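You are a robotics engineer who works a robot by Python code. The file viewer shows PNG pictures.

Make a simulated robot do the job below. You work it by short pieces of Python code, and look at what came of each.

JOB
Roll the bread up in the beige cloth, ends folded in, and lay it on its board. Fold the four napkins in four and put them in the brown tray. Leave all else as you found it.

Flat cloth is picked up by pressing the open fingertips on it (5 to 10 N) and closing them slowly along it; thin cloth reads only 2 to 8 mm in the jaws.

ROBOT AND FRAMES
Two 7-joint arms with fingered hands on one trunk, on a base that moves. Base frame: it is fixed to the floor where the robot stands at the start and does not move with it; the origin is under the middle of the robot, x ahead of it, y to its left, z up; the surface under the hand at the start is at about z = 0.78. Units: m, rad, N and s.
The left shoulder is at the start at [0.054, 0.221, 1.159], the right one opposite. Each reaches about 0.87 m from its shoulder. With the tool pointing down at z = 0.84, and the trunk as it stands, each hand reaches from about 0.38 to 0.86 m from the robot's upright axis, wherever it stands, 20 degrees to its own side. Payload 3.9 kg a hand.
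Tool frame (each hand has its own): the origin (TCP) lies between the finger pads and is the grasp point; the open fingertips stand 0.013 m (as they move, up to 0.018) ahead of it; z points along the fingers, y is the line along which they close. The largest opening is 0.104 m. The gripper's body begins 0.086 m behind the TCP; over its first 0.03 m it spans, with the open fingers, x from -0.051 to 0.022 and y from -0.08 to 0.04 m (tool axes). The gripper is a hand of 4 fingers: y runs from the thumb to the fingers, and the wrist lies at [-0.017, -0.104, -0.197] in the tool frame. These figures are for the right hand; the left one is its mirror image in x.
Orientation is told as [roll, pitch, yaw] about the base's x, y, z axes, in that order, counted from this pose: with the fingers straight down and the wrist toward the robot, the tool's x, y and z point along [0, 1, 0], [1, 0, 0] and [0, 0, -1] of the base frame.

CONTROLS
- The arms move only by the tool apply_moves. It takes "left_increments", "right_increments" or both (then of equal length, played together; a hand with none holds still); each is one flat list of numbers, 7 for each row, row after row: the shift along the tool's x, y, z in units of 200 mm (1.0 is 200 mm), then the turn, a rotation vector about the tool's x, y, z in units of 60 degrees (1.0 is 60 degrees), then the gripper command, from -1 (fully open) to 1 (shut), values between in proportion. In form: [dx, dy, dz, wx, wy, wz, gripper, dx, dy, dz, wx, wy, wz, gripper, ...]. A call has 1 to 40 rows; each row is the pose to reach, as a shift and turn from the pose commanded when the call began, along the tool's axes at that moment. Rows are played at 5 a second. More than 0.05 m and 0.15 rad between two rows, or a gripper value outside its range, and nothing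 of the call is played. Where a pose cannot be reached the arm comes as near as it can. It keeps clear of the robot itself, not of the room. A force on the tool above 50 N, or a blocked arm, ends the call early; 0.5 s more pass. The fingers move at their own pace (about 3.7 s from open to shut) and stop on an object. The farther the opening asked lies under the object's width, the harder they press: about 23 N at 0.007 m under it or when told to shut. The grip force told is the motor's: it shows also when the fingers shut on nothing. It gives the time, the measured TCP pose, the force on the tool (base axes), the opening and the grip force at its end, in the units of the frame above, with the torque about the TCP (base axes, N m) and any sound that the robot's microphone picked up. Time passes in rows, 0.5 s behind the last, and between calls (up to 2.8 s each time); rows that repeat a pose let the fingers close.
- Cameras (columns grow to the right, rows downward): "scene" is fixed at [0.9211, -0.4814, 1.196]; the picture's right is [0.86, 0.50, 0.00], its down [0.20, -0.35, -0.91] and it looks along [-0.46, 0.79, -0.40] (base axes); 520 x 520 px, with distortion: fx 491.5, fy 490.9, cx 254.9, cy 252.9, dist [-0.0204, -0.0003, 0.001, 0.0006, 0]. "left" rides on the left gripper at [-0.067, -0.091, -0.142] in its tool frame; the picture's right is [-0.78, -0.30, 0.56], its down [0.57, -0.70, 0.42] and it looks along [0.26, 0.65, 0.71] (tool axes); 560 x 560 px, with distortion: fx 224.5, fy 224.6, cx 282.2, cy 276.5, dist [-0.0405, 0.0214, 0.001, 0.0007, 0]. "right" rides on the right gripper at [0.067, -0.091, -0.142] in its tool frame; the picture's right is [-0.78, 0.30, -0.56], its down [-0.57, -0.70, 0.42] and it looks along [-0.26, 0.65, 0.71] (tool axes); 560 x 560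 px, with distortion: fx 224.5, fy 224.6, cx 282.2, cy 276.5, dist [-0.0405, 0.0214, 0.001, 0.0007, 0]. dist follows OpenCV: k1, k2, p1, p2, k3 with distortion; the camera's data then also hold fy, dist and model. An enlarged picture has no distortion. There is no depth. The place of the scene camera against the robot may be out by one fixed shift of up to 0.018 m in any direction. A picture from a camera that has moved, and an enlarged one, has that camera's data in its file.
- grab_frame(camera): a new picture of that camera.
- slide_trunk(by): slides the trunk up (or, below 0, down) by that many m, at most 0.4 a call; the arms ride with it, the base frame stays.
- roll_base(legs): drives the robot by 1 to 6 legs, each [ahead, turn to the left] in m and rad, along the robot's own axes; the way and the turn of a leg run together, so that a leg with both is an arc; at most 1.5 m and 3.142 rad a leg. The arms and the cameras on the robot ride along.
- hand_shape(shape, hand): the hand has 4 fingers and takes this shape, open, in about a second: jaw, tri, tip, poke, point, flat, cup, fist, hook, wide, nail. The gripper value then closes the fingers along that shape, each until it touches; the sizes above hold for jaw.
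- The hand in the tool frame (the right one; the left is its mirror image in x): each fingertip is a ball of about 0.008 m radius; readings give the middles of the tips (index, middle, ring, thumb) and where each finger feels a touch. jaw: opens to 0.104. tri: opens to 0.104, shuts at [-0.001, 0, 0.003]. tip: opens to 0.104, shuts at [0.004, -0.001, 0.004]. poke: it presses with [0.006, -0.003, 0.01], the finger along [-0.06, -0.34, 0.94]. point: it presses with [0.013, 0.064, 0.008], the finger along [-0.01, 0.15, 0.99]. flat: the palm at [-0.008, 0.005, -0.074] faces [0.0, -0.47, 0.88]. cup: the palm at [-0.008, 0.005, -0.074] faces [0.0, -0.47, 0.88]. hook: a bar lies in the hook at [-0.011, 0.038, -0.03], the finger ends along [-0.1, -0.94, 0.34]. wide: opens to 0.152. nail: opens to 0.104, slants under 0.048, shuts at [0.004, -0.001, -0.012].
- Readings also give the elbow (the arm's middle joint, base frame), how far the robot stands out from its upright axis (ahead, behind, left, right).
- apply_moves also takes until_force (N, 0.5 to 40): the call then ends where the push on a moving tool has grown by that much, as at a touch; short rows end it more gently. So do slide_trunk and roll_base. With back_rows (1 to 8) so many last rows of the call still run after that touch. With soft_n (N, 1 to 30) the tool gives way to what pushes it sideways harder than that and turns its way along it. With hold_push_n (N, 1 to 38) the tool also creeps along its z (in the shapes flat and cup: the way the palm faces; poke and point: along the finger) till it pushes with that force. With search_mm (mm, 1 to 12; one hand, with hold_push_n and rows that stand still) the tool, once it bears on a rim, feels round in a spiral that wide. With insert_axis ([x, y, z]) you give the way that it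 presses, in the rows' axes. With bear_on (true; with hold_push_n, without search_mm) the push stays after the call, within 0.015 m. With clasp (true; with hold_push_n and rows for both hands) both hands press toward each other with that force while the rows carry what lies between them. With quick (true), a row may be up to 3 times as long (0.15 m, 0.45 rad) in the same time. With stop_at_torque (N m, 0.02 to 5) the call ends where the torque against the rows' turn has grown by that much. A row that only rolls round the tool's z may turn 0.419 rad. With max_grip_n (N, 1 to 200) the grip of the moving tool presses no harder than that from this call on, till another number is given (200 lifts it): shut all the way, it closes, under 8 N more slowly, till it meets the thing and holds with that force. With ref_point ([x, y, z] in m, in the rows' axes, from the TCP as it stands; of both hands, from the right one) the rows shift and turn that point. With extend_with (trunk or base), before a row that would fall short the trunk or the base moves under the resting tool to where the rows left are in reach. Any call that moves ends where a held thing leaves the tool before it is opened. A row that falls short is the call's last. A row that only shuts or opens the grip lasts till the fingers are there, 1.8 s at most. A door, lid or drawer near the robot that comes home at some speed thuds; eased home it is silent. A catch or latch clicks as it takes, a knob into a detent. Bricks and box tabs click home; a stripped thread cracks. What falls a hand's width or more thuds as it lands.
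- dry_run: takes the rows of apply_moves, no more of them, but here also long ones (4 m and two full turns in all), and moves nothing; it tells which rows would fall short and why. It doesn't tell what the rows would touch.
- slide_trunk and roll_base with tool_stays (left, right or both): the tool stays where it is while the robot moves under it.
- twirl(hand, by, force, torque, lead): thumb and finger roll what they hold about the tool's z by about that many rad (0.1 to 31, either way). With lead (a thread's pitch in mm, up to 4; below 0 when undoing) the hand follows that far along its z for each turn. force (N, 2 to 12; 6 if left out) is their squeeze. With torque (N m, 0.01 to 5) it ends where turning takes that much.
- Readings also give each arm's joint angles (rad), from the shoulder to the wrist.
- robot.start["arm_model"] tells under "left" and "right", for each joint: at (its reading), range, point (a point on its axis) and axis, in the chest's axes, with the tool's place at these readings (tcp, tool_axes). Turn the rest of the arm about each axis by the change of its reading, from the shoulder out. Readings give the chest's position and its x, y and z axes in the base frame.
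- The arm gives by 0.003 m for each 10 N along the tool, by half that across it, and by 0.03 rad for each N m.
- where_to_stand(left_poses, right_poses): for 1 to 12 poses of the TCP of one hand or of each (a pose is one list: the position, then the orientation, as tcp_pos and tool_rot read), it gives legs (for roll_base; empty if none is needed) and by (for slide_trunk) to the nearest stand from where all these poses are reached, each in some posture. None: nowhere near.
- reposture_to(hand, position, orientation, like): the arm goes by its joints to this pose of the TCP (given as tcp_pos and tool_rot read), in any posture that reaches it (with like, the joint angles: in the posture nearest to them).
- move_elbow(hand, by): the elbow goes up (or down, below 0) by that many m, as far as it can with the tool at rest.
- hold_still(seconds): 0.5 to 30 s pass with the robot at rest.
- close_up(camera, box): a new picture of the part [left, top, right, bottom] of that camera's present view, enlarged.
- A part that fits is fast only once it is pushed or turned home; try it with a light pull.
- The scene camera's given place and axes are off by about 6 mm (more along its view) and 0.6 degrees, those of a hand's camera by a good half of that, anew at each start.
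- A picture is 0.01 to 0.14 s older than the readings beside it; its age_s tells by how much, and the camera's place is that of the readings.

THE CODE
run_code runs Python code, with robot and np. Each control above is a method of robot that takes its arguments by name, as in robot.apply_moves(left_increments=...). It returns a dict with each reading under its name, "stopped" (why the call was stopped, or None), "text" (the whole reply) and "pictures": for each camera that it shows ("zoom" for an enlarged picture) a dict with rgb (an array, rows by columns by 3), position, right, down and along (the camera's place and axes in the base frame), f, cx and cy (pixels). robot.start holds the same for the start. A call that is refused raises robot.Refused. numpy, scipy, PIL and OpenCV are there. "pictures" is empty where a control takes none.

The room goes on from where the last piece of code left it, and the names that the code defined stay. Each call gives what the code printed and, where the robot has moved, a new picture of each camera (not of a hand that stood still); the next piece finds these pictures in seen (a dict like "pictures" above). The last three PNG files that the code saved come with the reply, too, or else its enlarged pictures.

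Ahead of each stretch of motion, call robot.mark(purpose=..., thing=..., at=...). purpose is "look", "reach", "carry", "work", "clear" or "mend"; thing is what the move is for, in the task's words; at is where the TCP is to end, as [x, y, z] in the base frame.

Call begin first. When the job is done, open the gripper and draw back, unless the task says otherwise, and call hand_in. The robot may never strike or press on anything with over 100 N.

Request:
begin()

```text
The code runs in /workdir/runs/start0.
t: 0.0
left_tcp_pos: [0.3792, 0.4737, 0.9313]
left_tool_rot: [0.005, 0.002, 0.003]
left_force: [0.0, 0.0, 0.0]
left_torque: [0.0, 0.0, 0.0]
left_width: 0.1036
left_grasp_force: 0.0
left_shape: jaw
left_fingertips: [[-0.0122, 0.0592, 0.0031], [0.0117, 0.0598, 0.0035], [0.0354, 0.0597, 0.0002], [-0.0002, -0.0601, 0.0009]]
left_joint angles: [-0.881, 1.103, 0.763, 2.363, 1.203, -1.031, 0.251]
left_elbow: [-0.076, 0.4733, 1.0947]
right_tcp_pos: [0.5017, 0.018, 0.9435]
right_tool_rot: [-0.002, 0.002, 0.009]
right_force: [0.0, 0.0, 0.0]
right_torque: [0.0, 0.0, 0.0]
right_width: 0.1037
right_grasp_force: 0.1
right_shape: jaw
right_fingertips: [[0.0115, 0.0586, 0.0027], [-0.0111, 0.0596, 0.0044], [-0.0353, 0.0592, -0.0002], [-0.0001, -0.0594, 0.0012]]
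right_joint angles: [1.269, 0.764, -1.068, 1.925, -2.281, 1.56, -1.813]
right_elbow: [0.352, -0.34, 1.1331]
trunk travel left (down, up): [-0.604, 0.336]
robot x, y, heading: [0.0022, 0.0004, 0.004]
stands out: [0.58, 0.24, 0.54, 0.4]
chest position: [0.0001, 0.0001, 1.1516]
chest axes: [[1.0, 0.0, -0.0001], [0.0, 1.0, -0.0001], [0.0001, 0.0001, 1.0]]
at 0 s; pictures: scene, right, left
```

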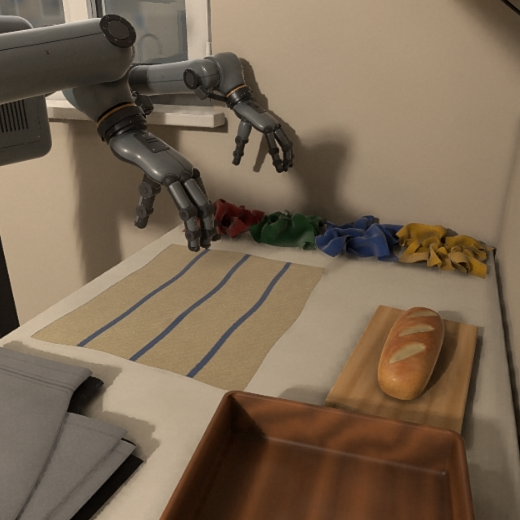

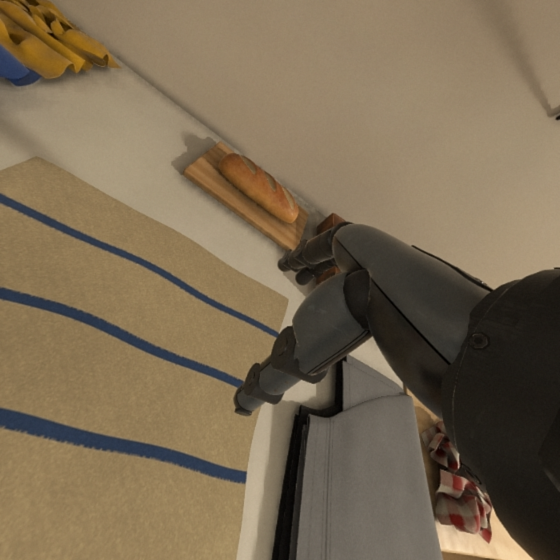

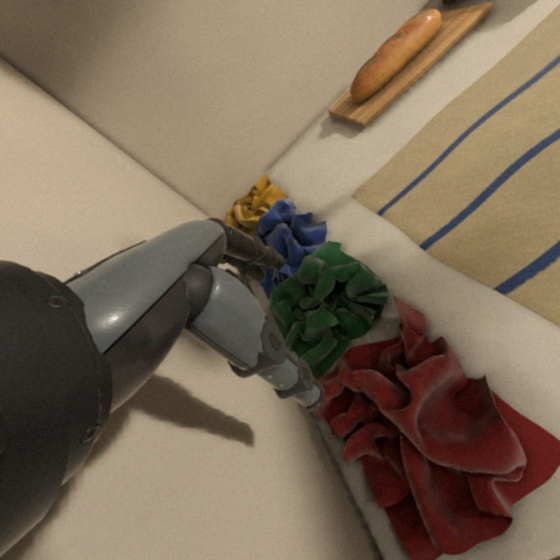

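```python
import numpy as np, cv2, json
from PIL import Image
print(robot.start.keys())
for k,v in robot.start.items():
    if k not in('pictures','text'): print(k, v)
for c,p in robot.start['pictures'].items():
    print(c,{k:(v if k!='rgb' else v.shape) for k,v in p.items()})
z=robot.close_up(camera='scene',box=[190,170,510,300])
print(z.keys()); print({k:(v if k!='rgb' else v.shape) for k,v in z['pictures']['zoom'].items()})
z2=robot.close_up(camera='scene',box=[0,220,340,420])
z3=robot.close_up(camera='scene',box=[280,280,520,520])
```

```text
dict_keys(['stopped', 'text', 't', 'left_tcp_pos', 'left_tool_rot', 'left_force', 'left_torque', 'left_width', 'left_grasp_force', 'left_shape', 'left_fingertips', 'left_joint angles', 'left_elbow', 'right_tcp_pos', 'right_tool_rot', 'right_force', 'right_torque', 'right_width', 'right_grasp_force', 'right_shape', 'right_fingertips', 'right_joint angles', 'right_elbow', 'trunk travel left (down, up)', 'robot x, y, heading', 'stands out', 'chest position', 'chest axes', 'pictures', 'arm_model'])
stopped None
t 0.0
left_tcp_pos [0.3792, 0.4737, 0.9313]
left_tool_rot [0.005, 0.002, 0.003]
left_force [0.0, 0.0, 0.0]
left_torque [0.0, 0.0, 0.0]
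left_width 0.1036
left_grasp_force 0.0
left_shape jaw
left_fingertips [[-0.0122, 0.0592, 0.0031], [0.0117, 0.0598, 0.0035], [0.0354, 0.0597, 0.0002], [-0.0002, -0.0601, 0.0009]]
left_joint angles [-0.881, 1.103, 0.763, 2.363, 1.203, -1.031, 0.251]
left_elbow [-0.076, 0.4733, 1.0947]
right_tcp_pos [0.5017, 0.018, 0.9435]
right_tool_rot [-0.002, 0.002, 0.009]
right_force [0.0, 0.0, 0.0]
right_torque [0.0, 0.0, 0.0]
right_width 0.1037
right_grasp_force 0.1
right_shape jaw
right_fingertips [[0.0115, 0.0586, 0.0027], [-0.0111, 0.0596, 0.0044], [-0.0353, 0.0592, -0.0002], [-0.0001, -0.0594, 0.0012]]
right_joint angles [1.269, 0.764, -1.068, 1.925, -2.281, 1.56, -1.813]
right_elbow [0.352, -0.34, 1.1331]
trunk travel left (down, up) [-0.604, 0.336]
robot x, y, heading [0.0022, 0.0004, 0.004]
stands out [0.58, 0.24, 0.54, 0.4]
chest position [0.0001, 0.0001, 1.1516]
chest axes [[1.0, 0.0, -0.0001], [0.0, 1.0, -0.0001], [0.0001, 0.0001, 1.0]]
arm_model {'left': {'at': [-0.88069, 1.10287, 0.76271, 2.36352, 1.20253, -1.03201, 0.25168], 'range': [[-1.15192, 2.96706], [-0.40143, 2.56563], [-2.56563, 2.56563], [0.03491, 2.51327], [-2.86234, 2.86234], [-2.00713, 2.00713], [-3.00197, 3.00197]], 'point': [[0.0699, 0.1534, 0.0001], [0.054, 0.2207, 0.0072], [0.0075, 0.2916, -0.011], [-0.0758, 0.473, -0.0561], [0.0371, 0.4783, -0.0528], [0.2748, 0.4891, -0.023], [0.3078, 0.4894, -0.067]], 'axis': [[0.0, -0.9553, -0.2956], [0.6367, 0.228, -0.7366], [0.5357, -0.8179, 0.2099], [0.0389, -0.2244, -0.9737], [-0.9736, 0.2108, -0.0875], [-0.1958, -0.9684, -0.1543], [-0.6002, -0.0061, 0.7998]], 'slides': [False, False, False, False, False, False, False], 'tcp': [0.3789, 0.4737, -0.2199], 'tool_axes': [[-0.0036, 1.0, 0.005], [1.0, 0.0036, -0.002], [-0.002, 0.005, -1.0]]}, 'right': {'at': [1.26903, 0.7648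, -1.06762, 1.92545, -2.2808, 1.55963, -1.81322], 'range': [[-1.15192, 2.96706], [-0.40143, 2.56563], [-2.56563, 2.56563], [0.03491, 2.51327], [-2.86234, 2.86234], [-2.00713, 2.00713], [-3.00197, 3.00197]], 'point': [[0.0699, -0.1537, 0.0001], [0.0895, -0.2189, 0.0138], [0.1635, -0.2629, 0.0033], [0.3517, -0.3402, -0.0183], [0.4016, -0.2394, -0.0062], [0.3976, 0.0003, -0.0112], [0.4306, 0.0005, -0.0552]], 'axis': [[0.0, -0.9554, 0.2954], [-0.2971, -0.282, -0.9123], [0.8535, -0.5067, -0.1213], [0.0538, -0.1457, 0.9879], [0.1896, 0.9728, 0.1332], [-0.7786, 0.2316, -0.5832], [0.6003, 0.004, -0.7998]], 'slides': [False, False, False, False, False, False, False], 'tcp': [0.5015, 0.0177, -0.208], 'tool_axes': [[-0.0094, 1.0, -0.0021], [1.0, 0.0094, -0.0019], [-0.0019, -0.0021, -1.0]]}}
scene {'position': array([ 0.9211, -0.4814,  1.196 ]), 'right': array([0.8648, 0.5022, 0.    ]), 'down': array([ 0.2027, -0.349 , -0.9149]), 'along': array([-0.4594,  0.7912, -0.4036]), 'f': 491.5, 'cx': 254.9, 'cy': 252.9, 'fy': 490.9, 'dist': array([-0.0204, -0.0003,  0.001 ,  0.0006,  0.    ]), 'model': 'radial', 'age_s': 0.044, 'rgb': (520, 520, 3)}
right {'position': array([0.4108, 0.0835, 1.0851]), 'right': array([ 0.3053, -0.7719,  0.5577]), 'down': array([-0.6971, -0.5801, -0.4214]), 'along': array([ 0.6487, -0.2601, -0.7152]), 'f': 224.5, 'cx': 282.2, 'cy': 276.5, 'fy': 224.6, 'dist': array([-0.0405,  0.0214,  0.001 ,  0.0007,  0.    ]), 'model': 'radial', 'age_s': 0.042, 'rgb': (560, 560, 3)}
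left {'position': array([0.2898, 0.406 , 1.073 ]), 'right': array([-0.2951, -0.7741, -0.5602]), 'down': array([-0.7048,  0.5721, -0.4193]), 'along': array([ 0.6451,  0.2711, -0.7144]), 'f': 224.5, 'cx': 282.2, 'cy': 276.5, 'fy': 224.6, 'dist': array([-0.0405,  0.0214,  0.001 ,  0.0007,  0.    ]), 'model': 'radial', 'age_s': 0.021, 'rgb': (560, 560, 3)}
dict_keys(['stopped', 'text', '1.62 times; it has an f, cx and cy of its own', 'pictures'])
{'position': array([ 0.9211, -0.4814,  1.196 ]), 'right': array([0.8648, 0.5022, 0.    ]), 'down': array([ 0.2027, -0.349 , -0.9149]), 'along': array([-0.4594,  0.7912, -0.4036]), 'f': 795.0, 'cx': 105.0, 'cy': 289.4, 'age_s': 0.044, 'rgb': (520, 520, 3)}
at 0 s; pictures: 002_zoom.png, 003_zoom.png, 004_zoom.png
```

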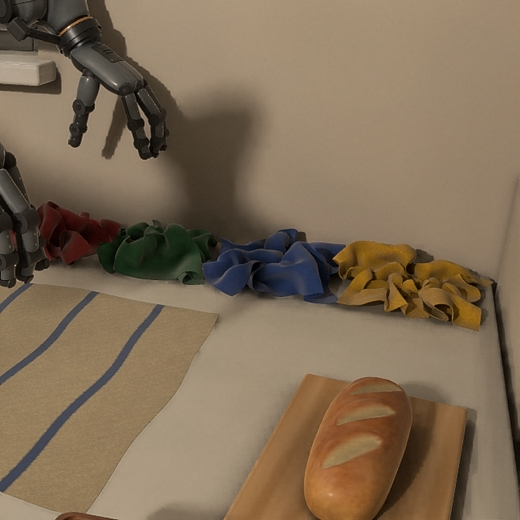

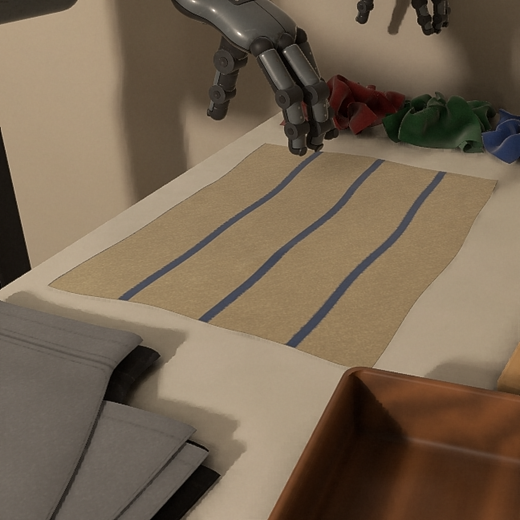

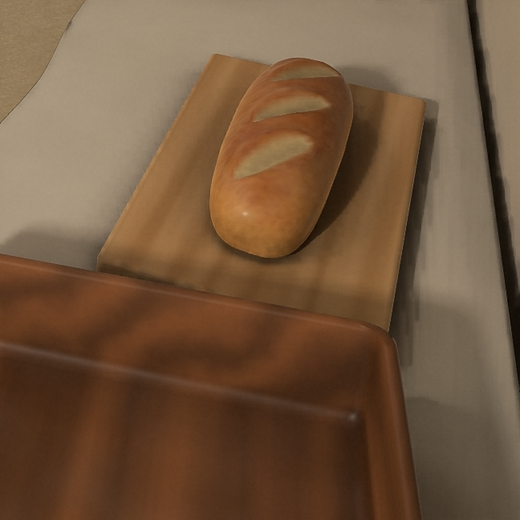

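```python
from scipy.spatial.transform import Rotation as Rot
np.set_printoptions(precision=4,suppress=True,linewidth=150)
def camR(p): return np.array([p['right'],p['down'],p['along']])
def Kmat(p): return np.array([[p['f'],0,p['cx']],[0,p.get('fy',p['f']),p['cy']],[0,0,1.]])
def ray(p,u,v):
    d=np.array(p.get('dist',np.zeros(5)),float)
    q=cv2.undistortPointsIter(np.array([[[u,v]]],float),Kmat(p),d,None,None,(3,50,1e-9))[0,0]
    r=camR(p).T@np.array([q[0],q[1],1.]); return r/np.linalg.norm(r)
def onz(p,u,v,z=0.78):
    r=ray(p,u,v); o=np.array(p['position']); return o+r*(z-o[2])/r[2]
def proj(p,P):
    P=np.asarray(P,float); sh=P.shape[:-1]; P=P.reshape(-1,3)
    c=(P-np.array(p['position']))@camR(p).T
    x=c[:,0]/c[:,2]; y=c[:,1]/c[:,2]; k=np.array(p.get('dist',np.zeros(5)),float); r2=x*x+y*y
    rad=1+k[0]*r2+k[1]*r2*r2
    xd=x*rad+2*k[2]*x*y+k[3]*(r2+2*x*x); yd=y*rad+k[2]*(r2+2*y*y)+2*k[3]*x*y
    uv=np.stack([p['f']*xd+p['cx'],p.get('fy',p['f'])*yd+p['cy']],1)
    uv[c[:,2]<=0.01]=-1e4
    return uv.reshape(sh+(2,))
def tri(obs):
    A=np.zeros((3,3));b=np.zeros(3)
    for p,u,v in obs:
        r=ray(p,u,v);M=np.eye(3)-np.outer(r,r);A+=M;b+=M@np.array(p['position'])
    X=np.linalg.solve(A,b)
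    return X,[np.round(proj(p,X)-[u,v],1) for p,u,v in obs]
def ortho(p,xr=(0.2,1.0),yr=(-0.6,0.7),z=0.78,s=800,grid=0.1,gain=1.0):
    # picture: up = +x, left = +y
    xs=np.arange(xr[1],xr[0],-1/s); ys=np.arange(yr[1],yr[0],-1/s)
    X,Y=np.meshgrid(xs,ys,indexing='ij'); P=np.stack([X,Y,np.full_like(X,z)],-1)
    uv=proj(p,P).astype(np.float32)
    im=cv2.remap(np.ascontiguousarray(p['rgb']),uv[...,0],uv[...,1],cv2.INTER_CUBIC)
    im=np.clip(im*gain,0,255).astype(np.uint8)
    if grid:
        ov=im.copy()
        for x in np.arange(np.ceil(xr[0]/grid-1e-6)*grid,xr[1]+1e-6,grid):
            r=int(round((xr[1]-x)*s)); cv2.line(ov,(0,r),(im.shape[1],r),(255,255,255),1); cv2.putText(im,'%.2f'%x,(2,r-2),0,0.4,(0,255,255),1);cv2.putText(ov,'%.2f'%x,(2,r-2),0,0.4,(0,255,255),1)
        for y in np.arange(np.ceil(yr[0]/grid-1e-6)*grid,yr[1]+1e-6,grid):
            c=int(round((yr[1]-y)*s)); cv2.line(ov,(c,0),(c,im.shape[0]),(255,255,255),1); cv2.putText(im,'%.2f'%y,(c+2,12),0,0.4,(0,255,255),1);cv2.putText(ov,'%.2f'%y,(c+2,12),0,0.4,(0,255,255),1)
        im=cv2.addWeighted(im,0.7,ov,0.3,0)
    return im
def save(im,n): Image.fromarray(im).save(n)
S0=robot.start['pictures']
for c in S0: save(ortho(S0[c],xr=(0.1,1.1),yr=(-0.75,0.75),s=700,gain=1.3),'o_%s.png'%c)
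```

```text
at 0 s; pictures: o_scene.png, o_right.png, o_left.png
```

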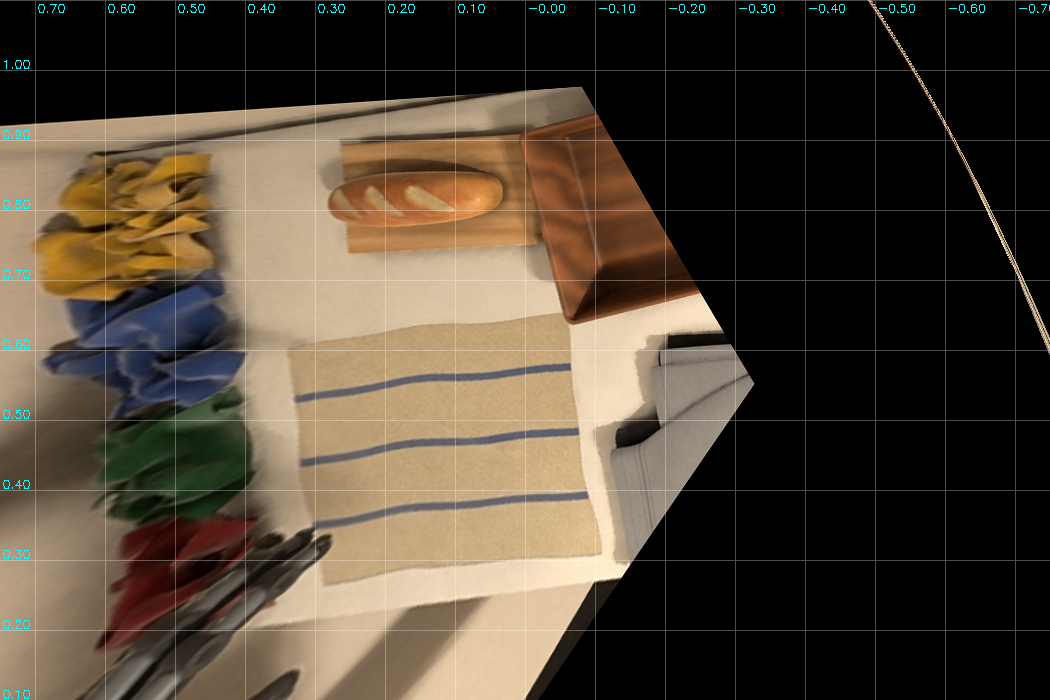

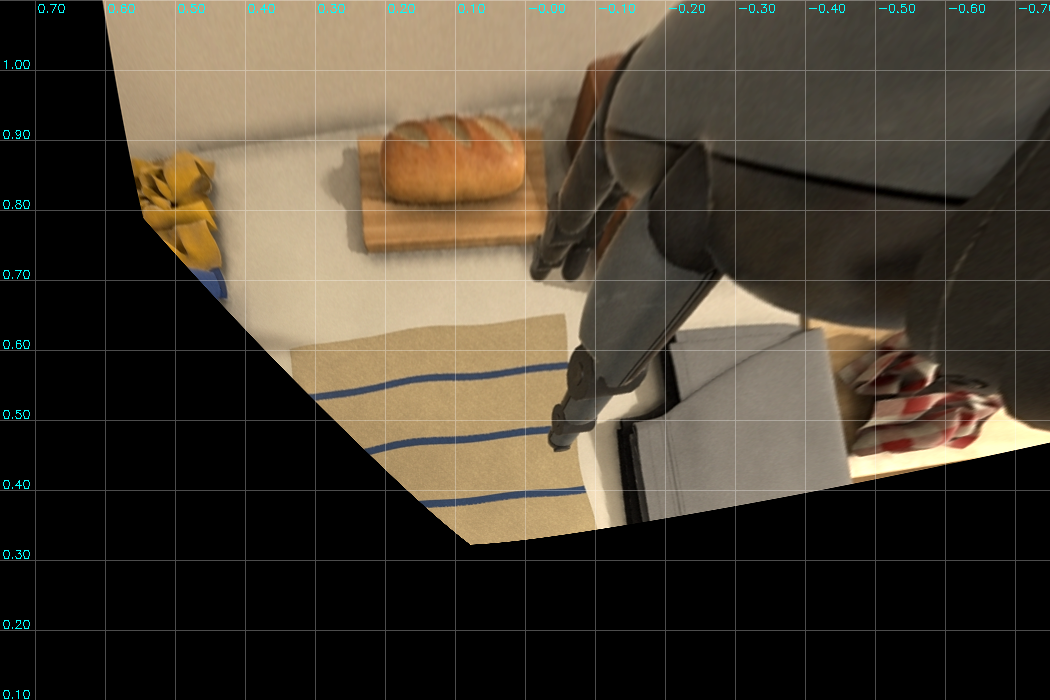

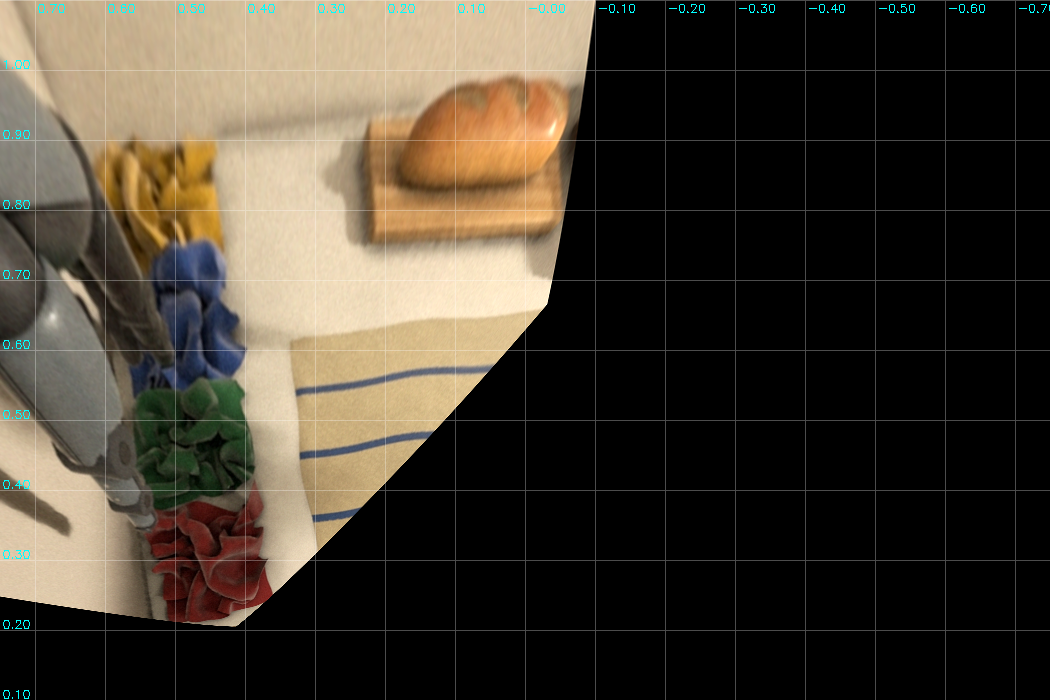

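```python
def zoom(cam,box):
    return robot.close_up(camera=cam,box=[int(b) for b in box])['pictures']['zoom']
def bright(im,g=0.7): return (255*(im/255.)**g).astype(np.uint8)
a=zoom('left',[300,280,560,540]); b=zoom('left',[210,170,410,370]); c=zoom('right',[170,120,370,320])
d=zoom('scene',[200,180,330,280]); e=zoom('scene',[300,190,410,290]); f=zoom('scene',[390,200,500,300])
save(np.hstack([bright(a['rgb']),bright(b['rgb'])]),'a.png'); save(np.hstack([bright(x['rgb']) for x in (d,e,f)]),'b.png'); save(bright(c['rgb']),'c.png')
```

```text
at 0 s; pictures: a.png, b.png, c.png
```

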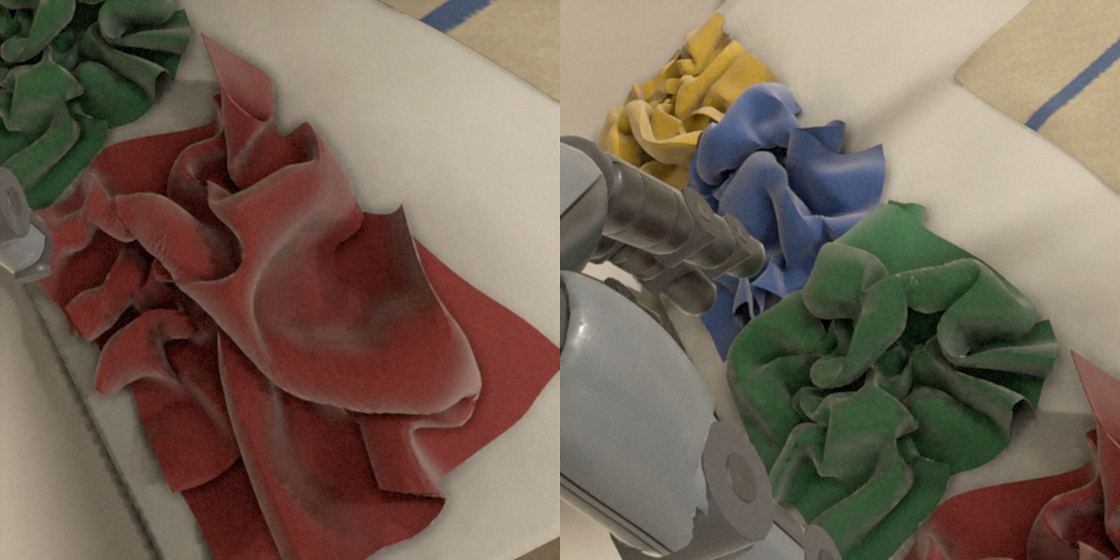

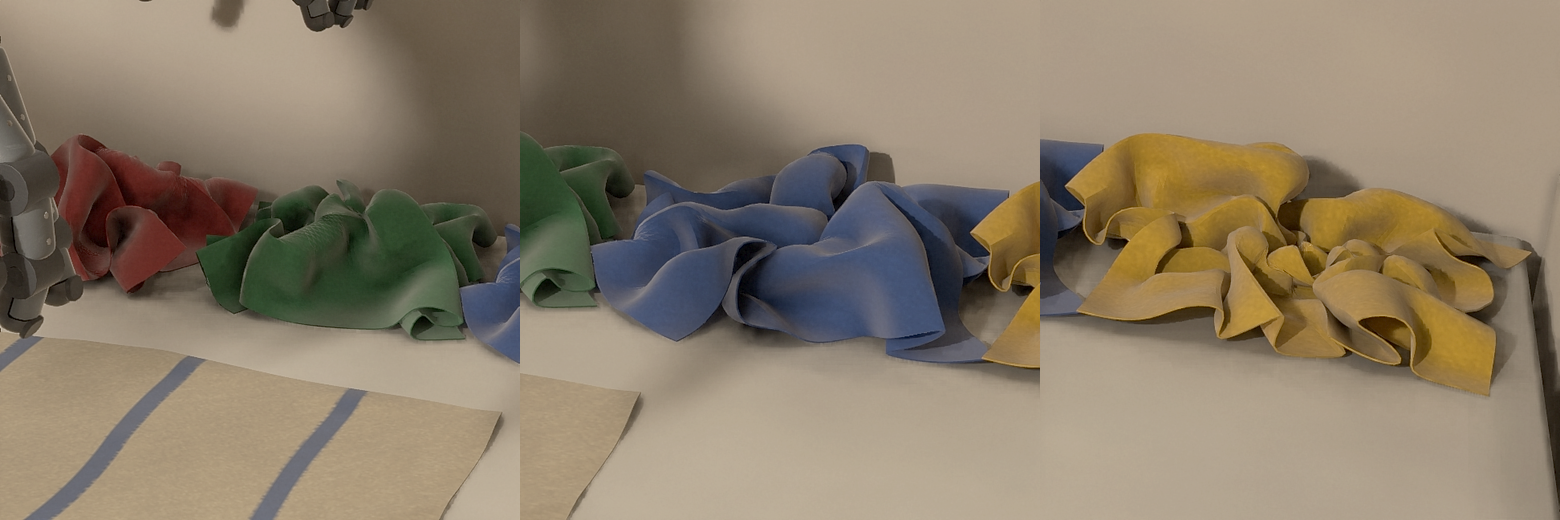

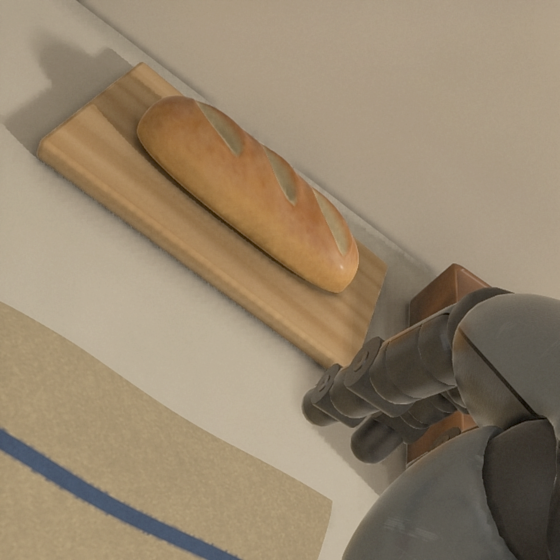

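```python
import time, os
print(os.cpu_count())
zs=zoom('scene',[310,280,490,460]); zr=zoom('right',[170,120,330,280]); zl=zoom('left',[320,0,500,180])
def gridimg(im,step=50):
    im=im.copy()
    for i in range(0,im.shape[1],step):
        cv2.line(im,(i,0),(i,6),(255,255,0),1); cv2.putText(im,str(i),(i+1,16),0,0.35,(255,255,0),1)
    for i in range(0,im.shape[0],step):
        cv2.line(im,(0,i),(6,i),(255,255,0),1); cv2.putText(im,str(i),(8,i+4),0,0.35,(255,255,0),1)
    return im
save(bright(zs['rgb']),'a.png');save(bright(zr['rgb']),'b.png');save(bright(zl['rgb']),'c.png')
print([m for m in dir(robot) if not m.startswith('_')])
```

```text
2
['Refused', 'start']
at 0 s; pictures: a.png, b.png, c.png
```

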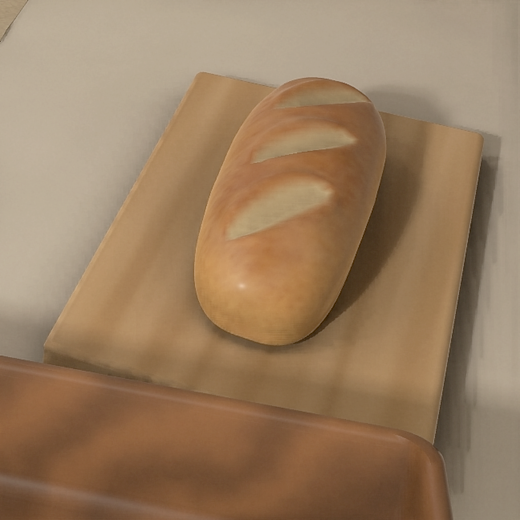

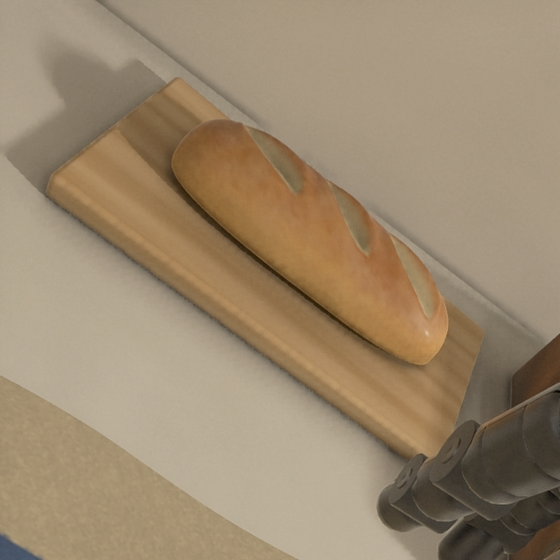

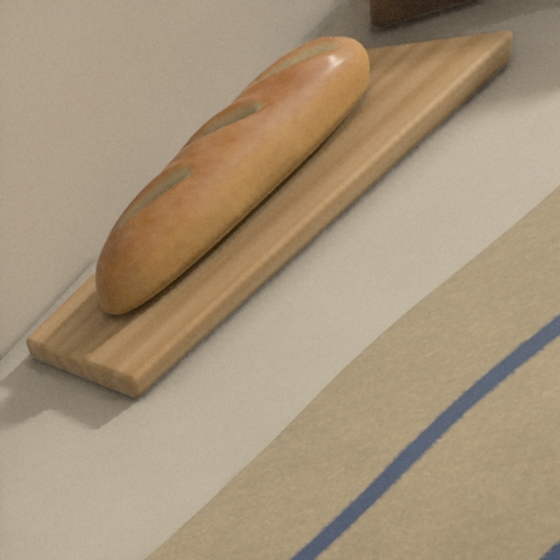

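```python
print('board near-left',tri([(zs,198,72),(zr,50,180),(zl,137,378)]))
print('board far-left',tri([(zs,484,133),(zr,178,78),(zl,28,340)]))
print('board near-right',tri([(zs,44,345),(zl,512,32)]))
print('board far-right',onz(zr,486,331,0.795))
sc=S0['scene'];rc=S0['right'];lc=S0['left']
print('cloth far-left',tri([(sc,325,267),(rc,37,156),(lc,353,197)]))
for n,(u,v) in dict(NL=(171,244),NR=(32,337),FL=(325,267)).items(): print(n,onz(sc,u,v))
print('FR',onz(rc,288,298))
# bread silhouettes -> superellipsoid fit
sil={'s':(zs,[(310,77),(345,85),(372,103),(386,140),(381,180),(362,240),(340,295),(315,330),(275,345),(230,335),(203,310),(194,270),(203,220),(222,165),(250,113),(280,87)]),
'r':(zr,[(172,163),(185,137),(215,119),(250,126),(290,147),(330,180),(390,230),(425,265),(445,300),(447,335),(425,364),(390,355),(340,325),(280,282),(220,233),(185,196)]),
'l':(zl,[(110,313),(97,290),(100,255),(130,205),(180,150),(240,95),(290,52),(335,36),(362,45),(369,75),(355,105),(300,165),(230,230),(165,287),(135,308)])}
from scipy.optimize import least_squares
def breadpts(q,n=40):
    cx,cy,cz,yaw,a,b,c,e=q
    t=np.linspace(-1,1,n); t=np.sin(t*np.pi/2); ph=np.linspace(0,2*np.pi,36,endpoint=False)
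    r=(1-np.abs(t)**e)**(1/2.5)
    P=np.stack([b*r[:,None]*np.cos(ph),a*t[:,None]+0*ph,c*r[:,None]*np.sin(ph)],-1).reshape(-1,3)
    return P@Rot.from_euler('z',yaw).as_matrix().T+[cx,cy,cz]
def res(q):
    out=[]
    for p,pts in sil.values():
        h=cv2.convexHull(proj(p,breadpts(q)).astype(np.float32))
        out+=[cv2.pointPolygonTest(h,(float(u),float(v)),True) for u,v in pts]
    return np.array(out)
r=least_squares(res,[0.82,0.09,0.82,0.05,0.1,0.033,0.028,4],diff_step=1e-3,x_scale=[.01,.01,.01,.1,.01,.01,.01,1]); print(r.x,np.abs(r.fun).mean())
# wall corner line
for p,pts in ((lc,[(0,58),(110,135),(222,215)]),(sc,[(497,243),(519,150)])):
    print([onz(p,u,v) for u,v in pts[-1:]])
def planeN(p,a,b): 
    n=np.cross(ray(p,*a),ray(p,*b)); return n/np.linalg.norm(n)
print('tray', [onz(sc,u,v,z) for z in (0.83,0.85) for u,v in ((228,391),(463,433))])
```

```text
board near-left (array([0.7429, 0.2242, 0.7927]), [array([-4.9,  2.2]), array([ 5.4, -8.7]), array([0.4, 5.3])])
board far-left (array([0.8925, 0.2335, 0.7924]), [array([-7.4,  5.7]), array([ 4.9, -7.3]), array([-1.6,  3.5])])
board near-right (array([ 0.7594, -0.0293,  0.7934]), [array([ 4.5, -1.7]), array([ 4.3, -0.3])])
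board far-right [ 0.8944 -0.0205  0.795 ]
cloth far-left (array([0.603 , 0.3362, 0.7823]), [array([-0.7,  0.6]), array([ 0.3, -2. ]), array([0.2, 0.5])])
NL [0.2644 0.2837 0.78  ]
NR [ 0.3138 -0.1089  0.78  ]
FL [0.6015 0.3439 0.78  ]
FR [ 0.6536 -0.0546  0.78  ]
[0.8262 0.1025 0.81   0.0589 0.0939 0.0345 0.0283 4.4669] 4.3187585104261785
[array([0.8916, 0.6171, 0.78  ])]
[array([0.8526, 1.7676, 0.78  ])]
tray [array([ 0.6721, -0.1131,  0.83  ]), array([ 0.9128, -0.0484,  0.83  ]), array([ 0.6858, -0.1332,  0.85  ]), array([ 0.9133, -0.0721,  0.85  ])]
at 0 s; pictures: none, as the robot has not moved
```

```python
z1=zoom('scene',[0,0,300,300]); z2=zoom('scene',[400,120,520,300]); z3=zoom('left',[200,330,430,560]); z4=zoom('right',[300,330,530,560])
save(np.hstack([bright(z1['rgb']),bright(z2['rgb'])]),'a.png'); save(np.hstack([bright(z3['rgb']),bright(z4['rgb'])]),'b.png')
```

```text
at 0 s; pictures: a.png, b.png
```

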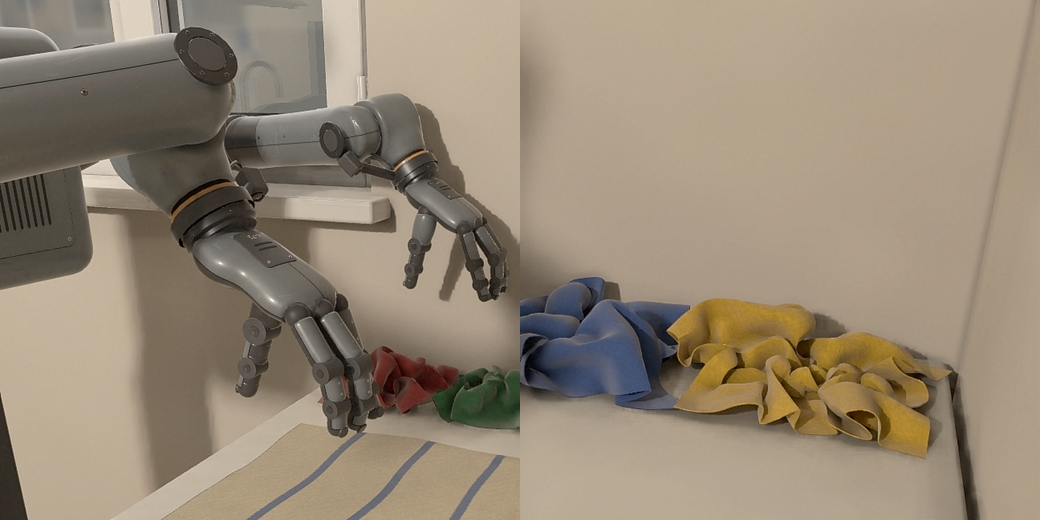

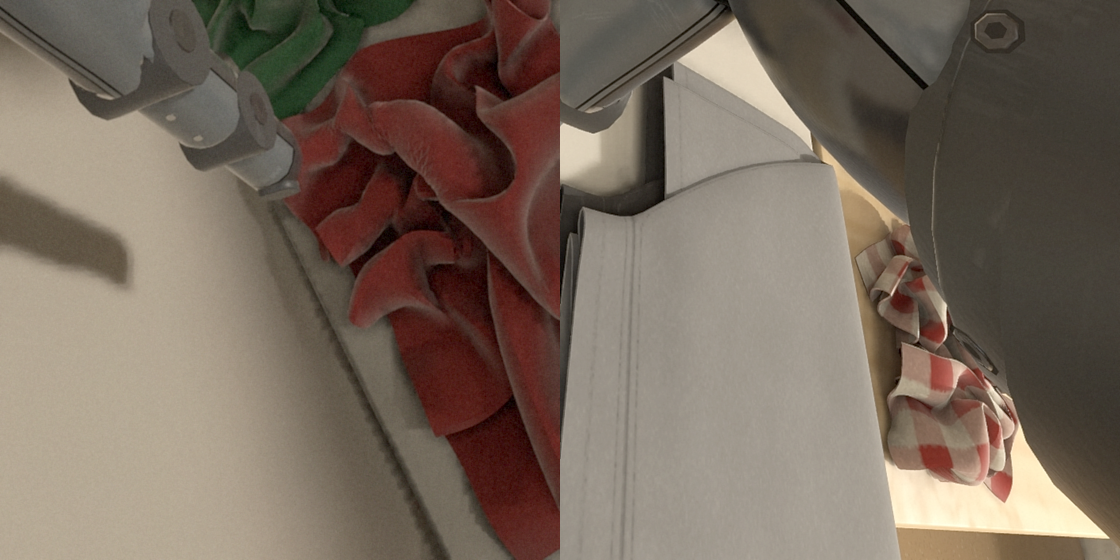

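```python
def dirxy(p,u,v): r=ray(p,u,v); return r[:2]/np.linalg.norm(r[:2])
for a,b in (((515,5),(0,58)),((445,340),(200,200))):
    d1=dirxy(z2,*a); d2=dirxy(lc,*b)
    t=np.linalg.solve(np.array([d1,-d2]).T, lc['position'][:2]-sc['position'][:2]); print('corner',sc['position'][:2]+t[0]*d1)
print('table left edge',onz(z3,272,205),onz(z3,440,555),onz(z2,432,372))
print('table near edge',onz(z1,110,517),onz(z1,315,397), 'back',onz(z2,437,420),onz(z2,452,515),onz(sc,518,480))
th=np.radians(7.8); U=np.array([np.cos(th),np.sin(th),0]); V=np.array([-np.sin(th),np.cos(th),0])
def onplane(p,u,v,n,d):
    r=ray(p,u,v);o=np.array(p['position']); return o+r*(d-o@n)/(r@n)
for d in (0.51,0.47,0.45): print(d,'sill end',onplane(z1,388,198,V,d),onplane(z1,372,203,V,d),onplane(z1,90,187,V,d))
AM=robot.start['arm_model']
def fk(side,q,full=False):
    m=AM[side]; R=np.eye(3); t=np.zeros(3); pts=[];axs=[]
    for i in range(7):
        p=R@np.array(m['point'][i])+t; a=R@np.array(m['axis'][i]); a/=np.linalg.norm(a)
        pts.append(p);axs.append(a)
        Ri=Rot.from_rotvec(a*(q[i]-m['at'][i])).as_matrix()
        R=Ri@R; t=Ri@(t-p)+p
    P=R@np.array(m['tcp'])+t; M=R@np.array(m['tool_axes']).T
    return (P,M,np.array(pts),np.array(axs)) if full else (P,M)
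R0=np.array([[0,1,0],[1,0,0],[0,0,-1.]]).T
def rpy2M(r): return Rot.from_euler('xyz',r).as_matrix()@R0
def M2rpy(M): return Rot.from_matrix(M@R0.T).as_euler('xyz')
for s in ('left','right'):
    P,M,pts,ax=fk(s,AM[s]['at'],True); print(s,P,M2rpy(M)); print((pts-P)@M)
    print(fk(s,np.zeros(7),True))
```

```text
corner [0.882 0.645]
corner [0.8844 0.621 ]
table left edge [0.3384 0.5513 0.78  ] [0.2157 0.5333 0.78  ] [0.8807 0.6124 0.78  ]
table near edge [ 0.2549 -0.0043  0.78  ] [0.2233 0.3703 0.78  ] back [0.8934 0.5226 0.78  ] [0.9164 0.3802 0.78  ] [ 0.9722 -0.0306  0.78  ]
0.51 sill end [0.2349 0.5469 1.027 ] [0.2093 0.5434 1.0186] [-0.3073  0.4727  1.0161]
0.47 sill end [0.2595 0.5099 1.033 ] [0.2349 0.5066 1.025 ] [-0.2631  0.4383  1.0226]
0.45 sill end [0.2719 0.4914 1.0361] [0.2477 0.4881 1.0282] [-0.2411  0.4212  1.0258]
left [ 0.3789  0.4737 -0.2199] [0.005  0.002  0.0036]
[[-0.3181 -0.3106 -0.221 ]
 [-0.2507 -0.3263 -0.2277]
 [-0.1797 -0.3725 -0.2091]
 [ 0.0018 -0.455  -0.1629]
 [ 0.0067 -0.3421 -0.1664]
 [ 0.0168 -0.1044 -0.1966]
 [ 0.0167 -0.0713 -0.1527]]
(array([ 0.0352,  0.2678, -0.8499]), array([[-0.0001,  0.7988, -0.6016],
       [ 1.    ,  0.0002,  0.    ],
       [ 0.0001, -0.6016, -0.7988]]), array([[ 0.0699,  0.1534,  0.0001],
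       [ 0.0699,  0.2229,  0.    ],
       [ 0.0699,  0.2229, -0.0867],
       [ 0.0997,  0.2229, -0.2891],
       [ 0.07  ,  0.2229, -0.3982],
       [ 0.0701,  0.2845, -0.63  ],
       [ 0.0701,  0.2845, -0.685 ]]), array([[ 0.    , -0.9553, -0.2956],
       [ 1.    ,  0.    ,  0.0001],
       [-0.0002, -0.    ,  1.    ],
       [ 0.    , -1.    , -0.    ],
       [-0.0003, -0.    ,  1.    ],
       [ 0.0001, -1.    , -0.    ],
       [-0.0003, -0.0001,  1.    ]]))
right [ 0.5015  0.0177 -0.208 ] [-0.0021  0.0019  0.0094]
[[-0.1678 -0.4336 -0.2069]
 [-0.2332 -0.4146 -0.2205]
 [-0.2779 -0.341  -0.2101]
 [-0.3569 -0.1535 -0.1887]
 [-0.2566 -0.1027 -0.2011]
 [-0.0168 -0.1044 -0.1966]
 [-0.0169 -0.0714 -0.1526]]
(array([ 0.035 , -0.2679, -0.8498]), array([[-0.    ,  0.7988, -0.6017],
       [ 1.    , -0.    , -0.    ],
       [-0.0001, -0.6017, -0.7987]]), array([[ 0.0699, -0.1537,  0.0001],
       [ 0.0698, -0.2231,  0.0001],
       [ 0.0698, -0.2232, -0.0867],
       [ 0.0996, -0.2232, -0.2891],
       [ 0.0699, -0.2232, -0.3982],
       [ 0.0699, -0.2848, -0.63  ],
       [ 0.0699, -0.2848, -0.685 ]]), array([[ 0.    , -0.9554,  0.2954],
       [-1.    ,  0.    , -0.0001],
       [ 0.0002,  0.0001, -1.    ],
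       [ 0.    , -1.    , -0.    ],
       [ 0.0002, -0.    , -1.    ],
       [-0.0001, -1.    ,  0.    ],
       [ 0.0001, -0.    , -1.    ]]))
at 0 s; pictures: none, as the robot has not moved
```

```python
ST=dict(robot.start)
def pose(side,st=None):
    st=st or ST
    return np.array(st[side+'_tcp_pos']),rpy2M(st[side+'_tool_rot'])
def row(P0,M0,P,M,g):
    return list(M0.T@(np.asarray(P)-P0)/0.2)+list(Rot.from_matrix(M0.T@M).as_rotvec()/(np.pi/3))+[g]
P0,M0=pose('left')
d=robot.dry_run(left_increments=row(P0,M0,[0.45,0.28,0.93],M0,-1)+row(P0,M0,[0.45,0.28,0.80],M0,-1)); print(d)
P0,M0=pose('right')
d=robot.dry_run(right_increments=row(P0,M0,[0.825,0.10,0.92],M0,-1)+row(P0,M0,[0.825,0.10,0.82],M0,-1)); print(d)
for x in (0.28,0.32,0.36,0.4):
    d=robot.dry_run(right_increments=row(P0,M0,[x,0.0,0.92],M0,-1)+row(P0,M0,[x,0.0,0.79],M0,-1)); print(x,d['text'])
```

```text
{'stopped': None, 'text': 'every row is in reach\nleft fingertips at the last pose, as now bent (base frame): [[0.509, 0.268, 0.797], [0.51, 0.291, 0.796], [0.51, 0.315, 0.8], [0.39, 0.28, 0.799]]', 'every row is in reach': '', 'left fingertips at the last pose, as now bent (base frame)': [[0.509, 0.268, 0.797], [0.51, 0.291, 0.796], [0.51, 0.315, 0.8], [0.39, 0.28, 0.799]], 'pictures': {}}
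{'stopped': None, 'text': 'right hand would fall short: row 1, 2 (row 1: the arm is stretched; short by 0.069 m and 0.0 rad; no clear posture reaches the last pose from here; it does with the base 0.2 m ahead and 0.0 to the left; with extend_with the robot looks for a place from which the rows are in reach)\nright fingertips at the last pose, as now bent (base frame): [[0.884, 0.112, 0.817], [0.885, 0.089, 0.816], [0.884, 0.065, 0.82], [0.765, 0.099, 0.819]]', 'right hand would fall short': 'row 1, 2 (row 1: the arm is stretched; short by 0.069 m and 0.0 rad; no clear posture reaches the last pose from here; it does with the base 0.2 m ahead and 0.0 to the left; with extend_with the robot looks for a place from which the rows are in reach)', 'right fingertips at the last pose, as now bent (base frame)': [[0.884, 0.112, 0.817], [0.885, 0.089, 0.816], [0.884, 0.065, 0.82], [0.765, 0.099, 0.819]], 'pictures': {}}
0.28 right hand would fall short: row 2 (row 2: the arm would meet the robot's body; short by 0.126 m and 0.0 rad; the last pose is in reach with the trunk moved by 0.05 m; with extend_with the robot looks for a place from which the rows are in reach)
right fingertips at the last pose, as now bent (base frame): [[0.339, 0.012, 0.787], [0.34, -0.011, 0.786], [0.339, -0.035, 0.79], [0.22, -0.001, 0.789]]
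0.32 every row is in reach
right fingertips at the last pose, as now bent (base frame): [[0.379, 0.012, 0.787], [0.38, -0.011, 0.786], [0.379, -0.035, 0.79], [0.26, -0.001, 0.789]]
0.36 every row is in reach
right fingertips at the last pose, as now bent (base frame): [[0.419, 0.012, 0.787], [0.42, -0.011, 0.786], [0.419, -0.035, 0.79], [0.3, -0.001, 0.789]]
0.4 every row is in reach
right fingertips at the last pose, as now bent (base frame): [[0.459, 0.012, 0.787], [0.46, -0.011, 0.786], [0.459, -0.035, 0.79], [0.34, -0.001, 0.789]]
at 0 s; pictures: scene
```

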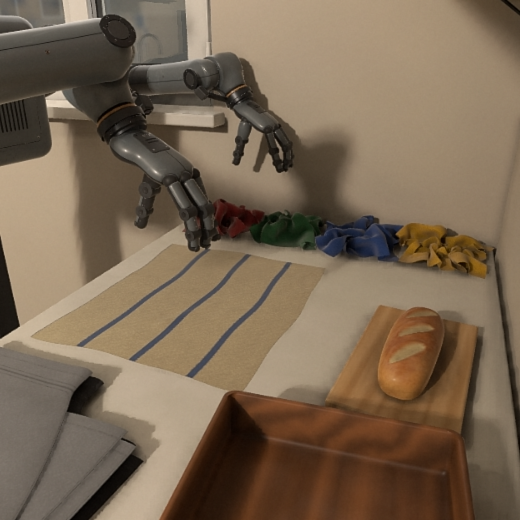

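```python
import shutil, importlib.util
print(shutil.which('gcc'),shutil.which('cc'),shutil.which('g++'),importlib.util.find_spec('numba'),importlib.util.find_spec('matplotlib'))
thw=np.radians(6.8); VW=np.array([-np.sin(thw),np.cos(thw),0])
CH0=np.array([0,0,1.1516])
def ik(side,P,M,q0,chest,elbow=None,w=0.0,it=60):
    lo,hi=np.array(AM[side]['range']).T; q=np.array(q0,float)
    for k in range(it):
        p,m,pts,ax=fk(side,q,True)
        e=np.r_[np.asarray(P)-chest-p,0.3*Rot.from_matrix(M@m.T).as_rotvec()]
        J=np.vstack([np.cross(ax,p-pts).T,0.3*ax.T])
        Jp=J.T@np.linalg.inv(J@J.T+1e-4*np.eye(6)); dq=Jp@e
        if elbow is not None and k<it-12:
            Je=np.zeros((3,7)); Je[:,:3]=np.cross(ax[:3],pts[3]-pts[:3]).T
            n=np.linalg.svd(J)[2][-1]; g=Je@n
            dq+=n*np.clip((g@(np.asarray(elbow)-chest-pts[3]))/(g@g+1e-3)*0.4,-0.15,0.15)
        elif np.linalg.norm(e)<1e-5: break
        q=np.clip(q+dq*min(1,0.4/(np.abs(dq).max()+1e-9)),lo+0.02,hi-0.02)
    p,m,pts,ax=fk(side,q,True)
    return q,np.linalg.norm(np.asarray(P)-chest-p)+0.3*Rot.from_matrix(M@m.T).magnitude(),pts+chest
def wallclear(q,chest):
    p,m,pts,ax=fk('left',q,True); pts=pts+chest; p=p+chest
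    ch=np.vstack([np.linspace(pts[a],pts[b],8) for a,b in ((1,3),(3,4),(4,5),(5,6))]+[np.linspace(pts[6],p+m@[0.02,0.03,0],6)])
    v=ch@VW
    dw=(0.515-v).min()
    ds=np.sqrt(np.maximum(0.475-v,0)**2+np.maximum(np.abs(ch[:,2]-1.01)-0.016,0)**2+np.maximum(ch[:,0]-0.24,0)**2).min()
    return round(dw,3),round(ds,3)
qL0=np.array(ST['left_joint angles'])
print('start clear',wallclear(qL0,CH0))
for pit in (-10,-15,-20,-25):
  for dz in (0,-0.03):
    q,e,pts=ik('left',[0.825,0.10,0.818],rpy2M([0,np.radians(pit),0.055]),[1,0.2,0,1,0,0,0],CH0+[0,0,dz],elbow=[0.3,0.35,0.95])
    print(pit,dz,q,round(e,4),pts[3])
```

```text
None None None None None
start clear (np.float64(0.036), np.float64(0.07))
-10 0 [ 1.1656  0.2638 -1.1505  0.5972  0.5721 -0.6951  0.9805] 0.0 [0.3583 0.2134 1.0547]
-10 -0.03 [ 1.1581  0.3136 -1.0603  0.7135  0.5335 -0.7886  0.9486] 0.0 [0.3598 0.2285 1.0287]
-15 0 [ 1.0776  0.2934 -1.0644  0.6972  0.3269 -0.6817  1.0942] 0.0 [0.3495 0.2296 1.0352]
-15 -0.03 [ 1.0861  0.3455 -1.0306  0.8068  0.35   -0.7623  1.0607] 0.0 [0.3519 0.2437 1.0124]
-20 0 [ 1.0182  0.3153 -1.0475  0.7529  0.131  -0.6497  1.2299] 0.0 [0.3417 0.2407 1.0216]
-20 -0.03 [ 1.0336  0.3707 -1.0347  0.8634  0.1842 -0.7254  1.1878] 0.0 [0.3448 0.255  1.0003]
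-25 0 [ 0.9751  0.3316 -1.0542  0.7764 -0.0623 -0.6141  1.3896] 0.0 [0.3352 0.2486 1.0116]
-25 -0.03 [ 0.994   0.3902 -1.0529  0.8919  0.0146 -0.6872  1.3333] 0.0 [0.3386 0.2635 0.9912]
at 0 s; pictures: none, as the robot has not moved
```

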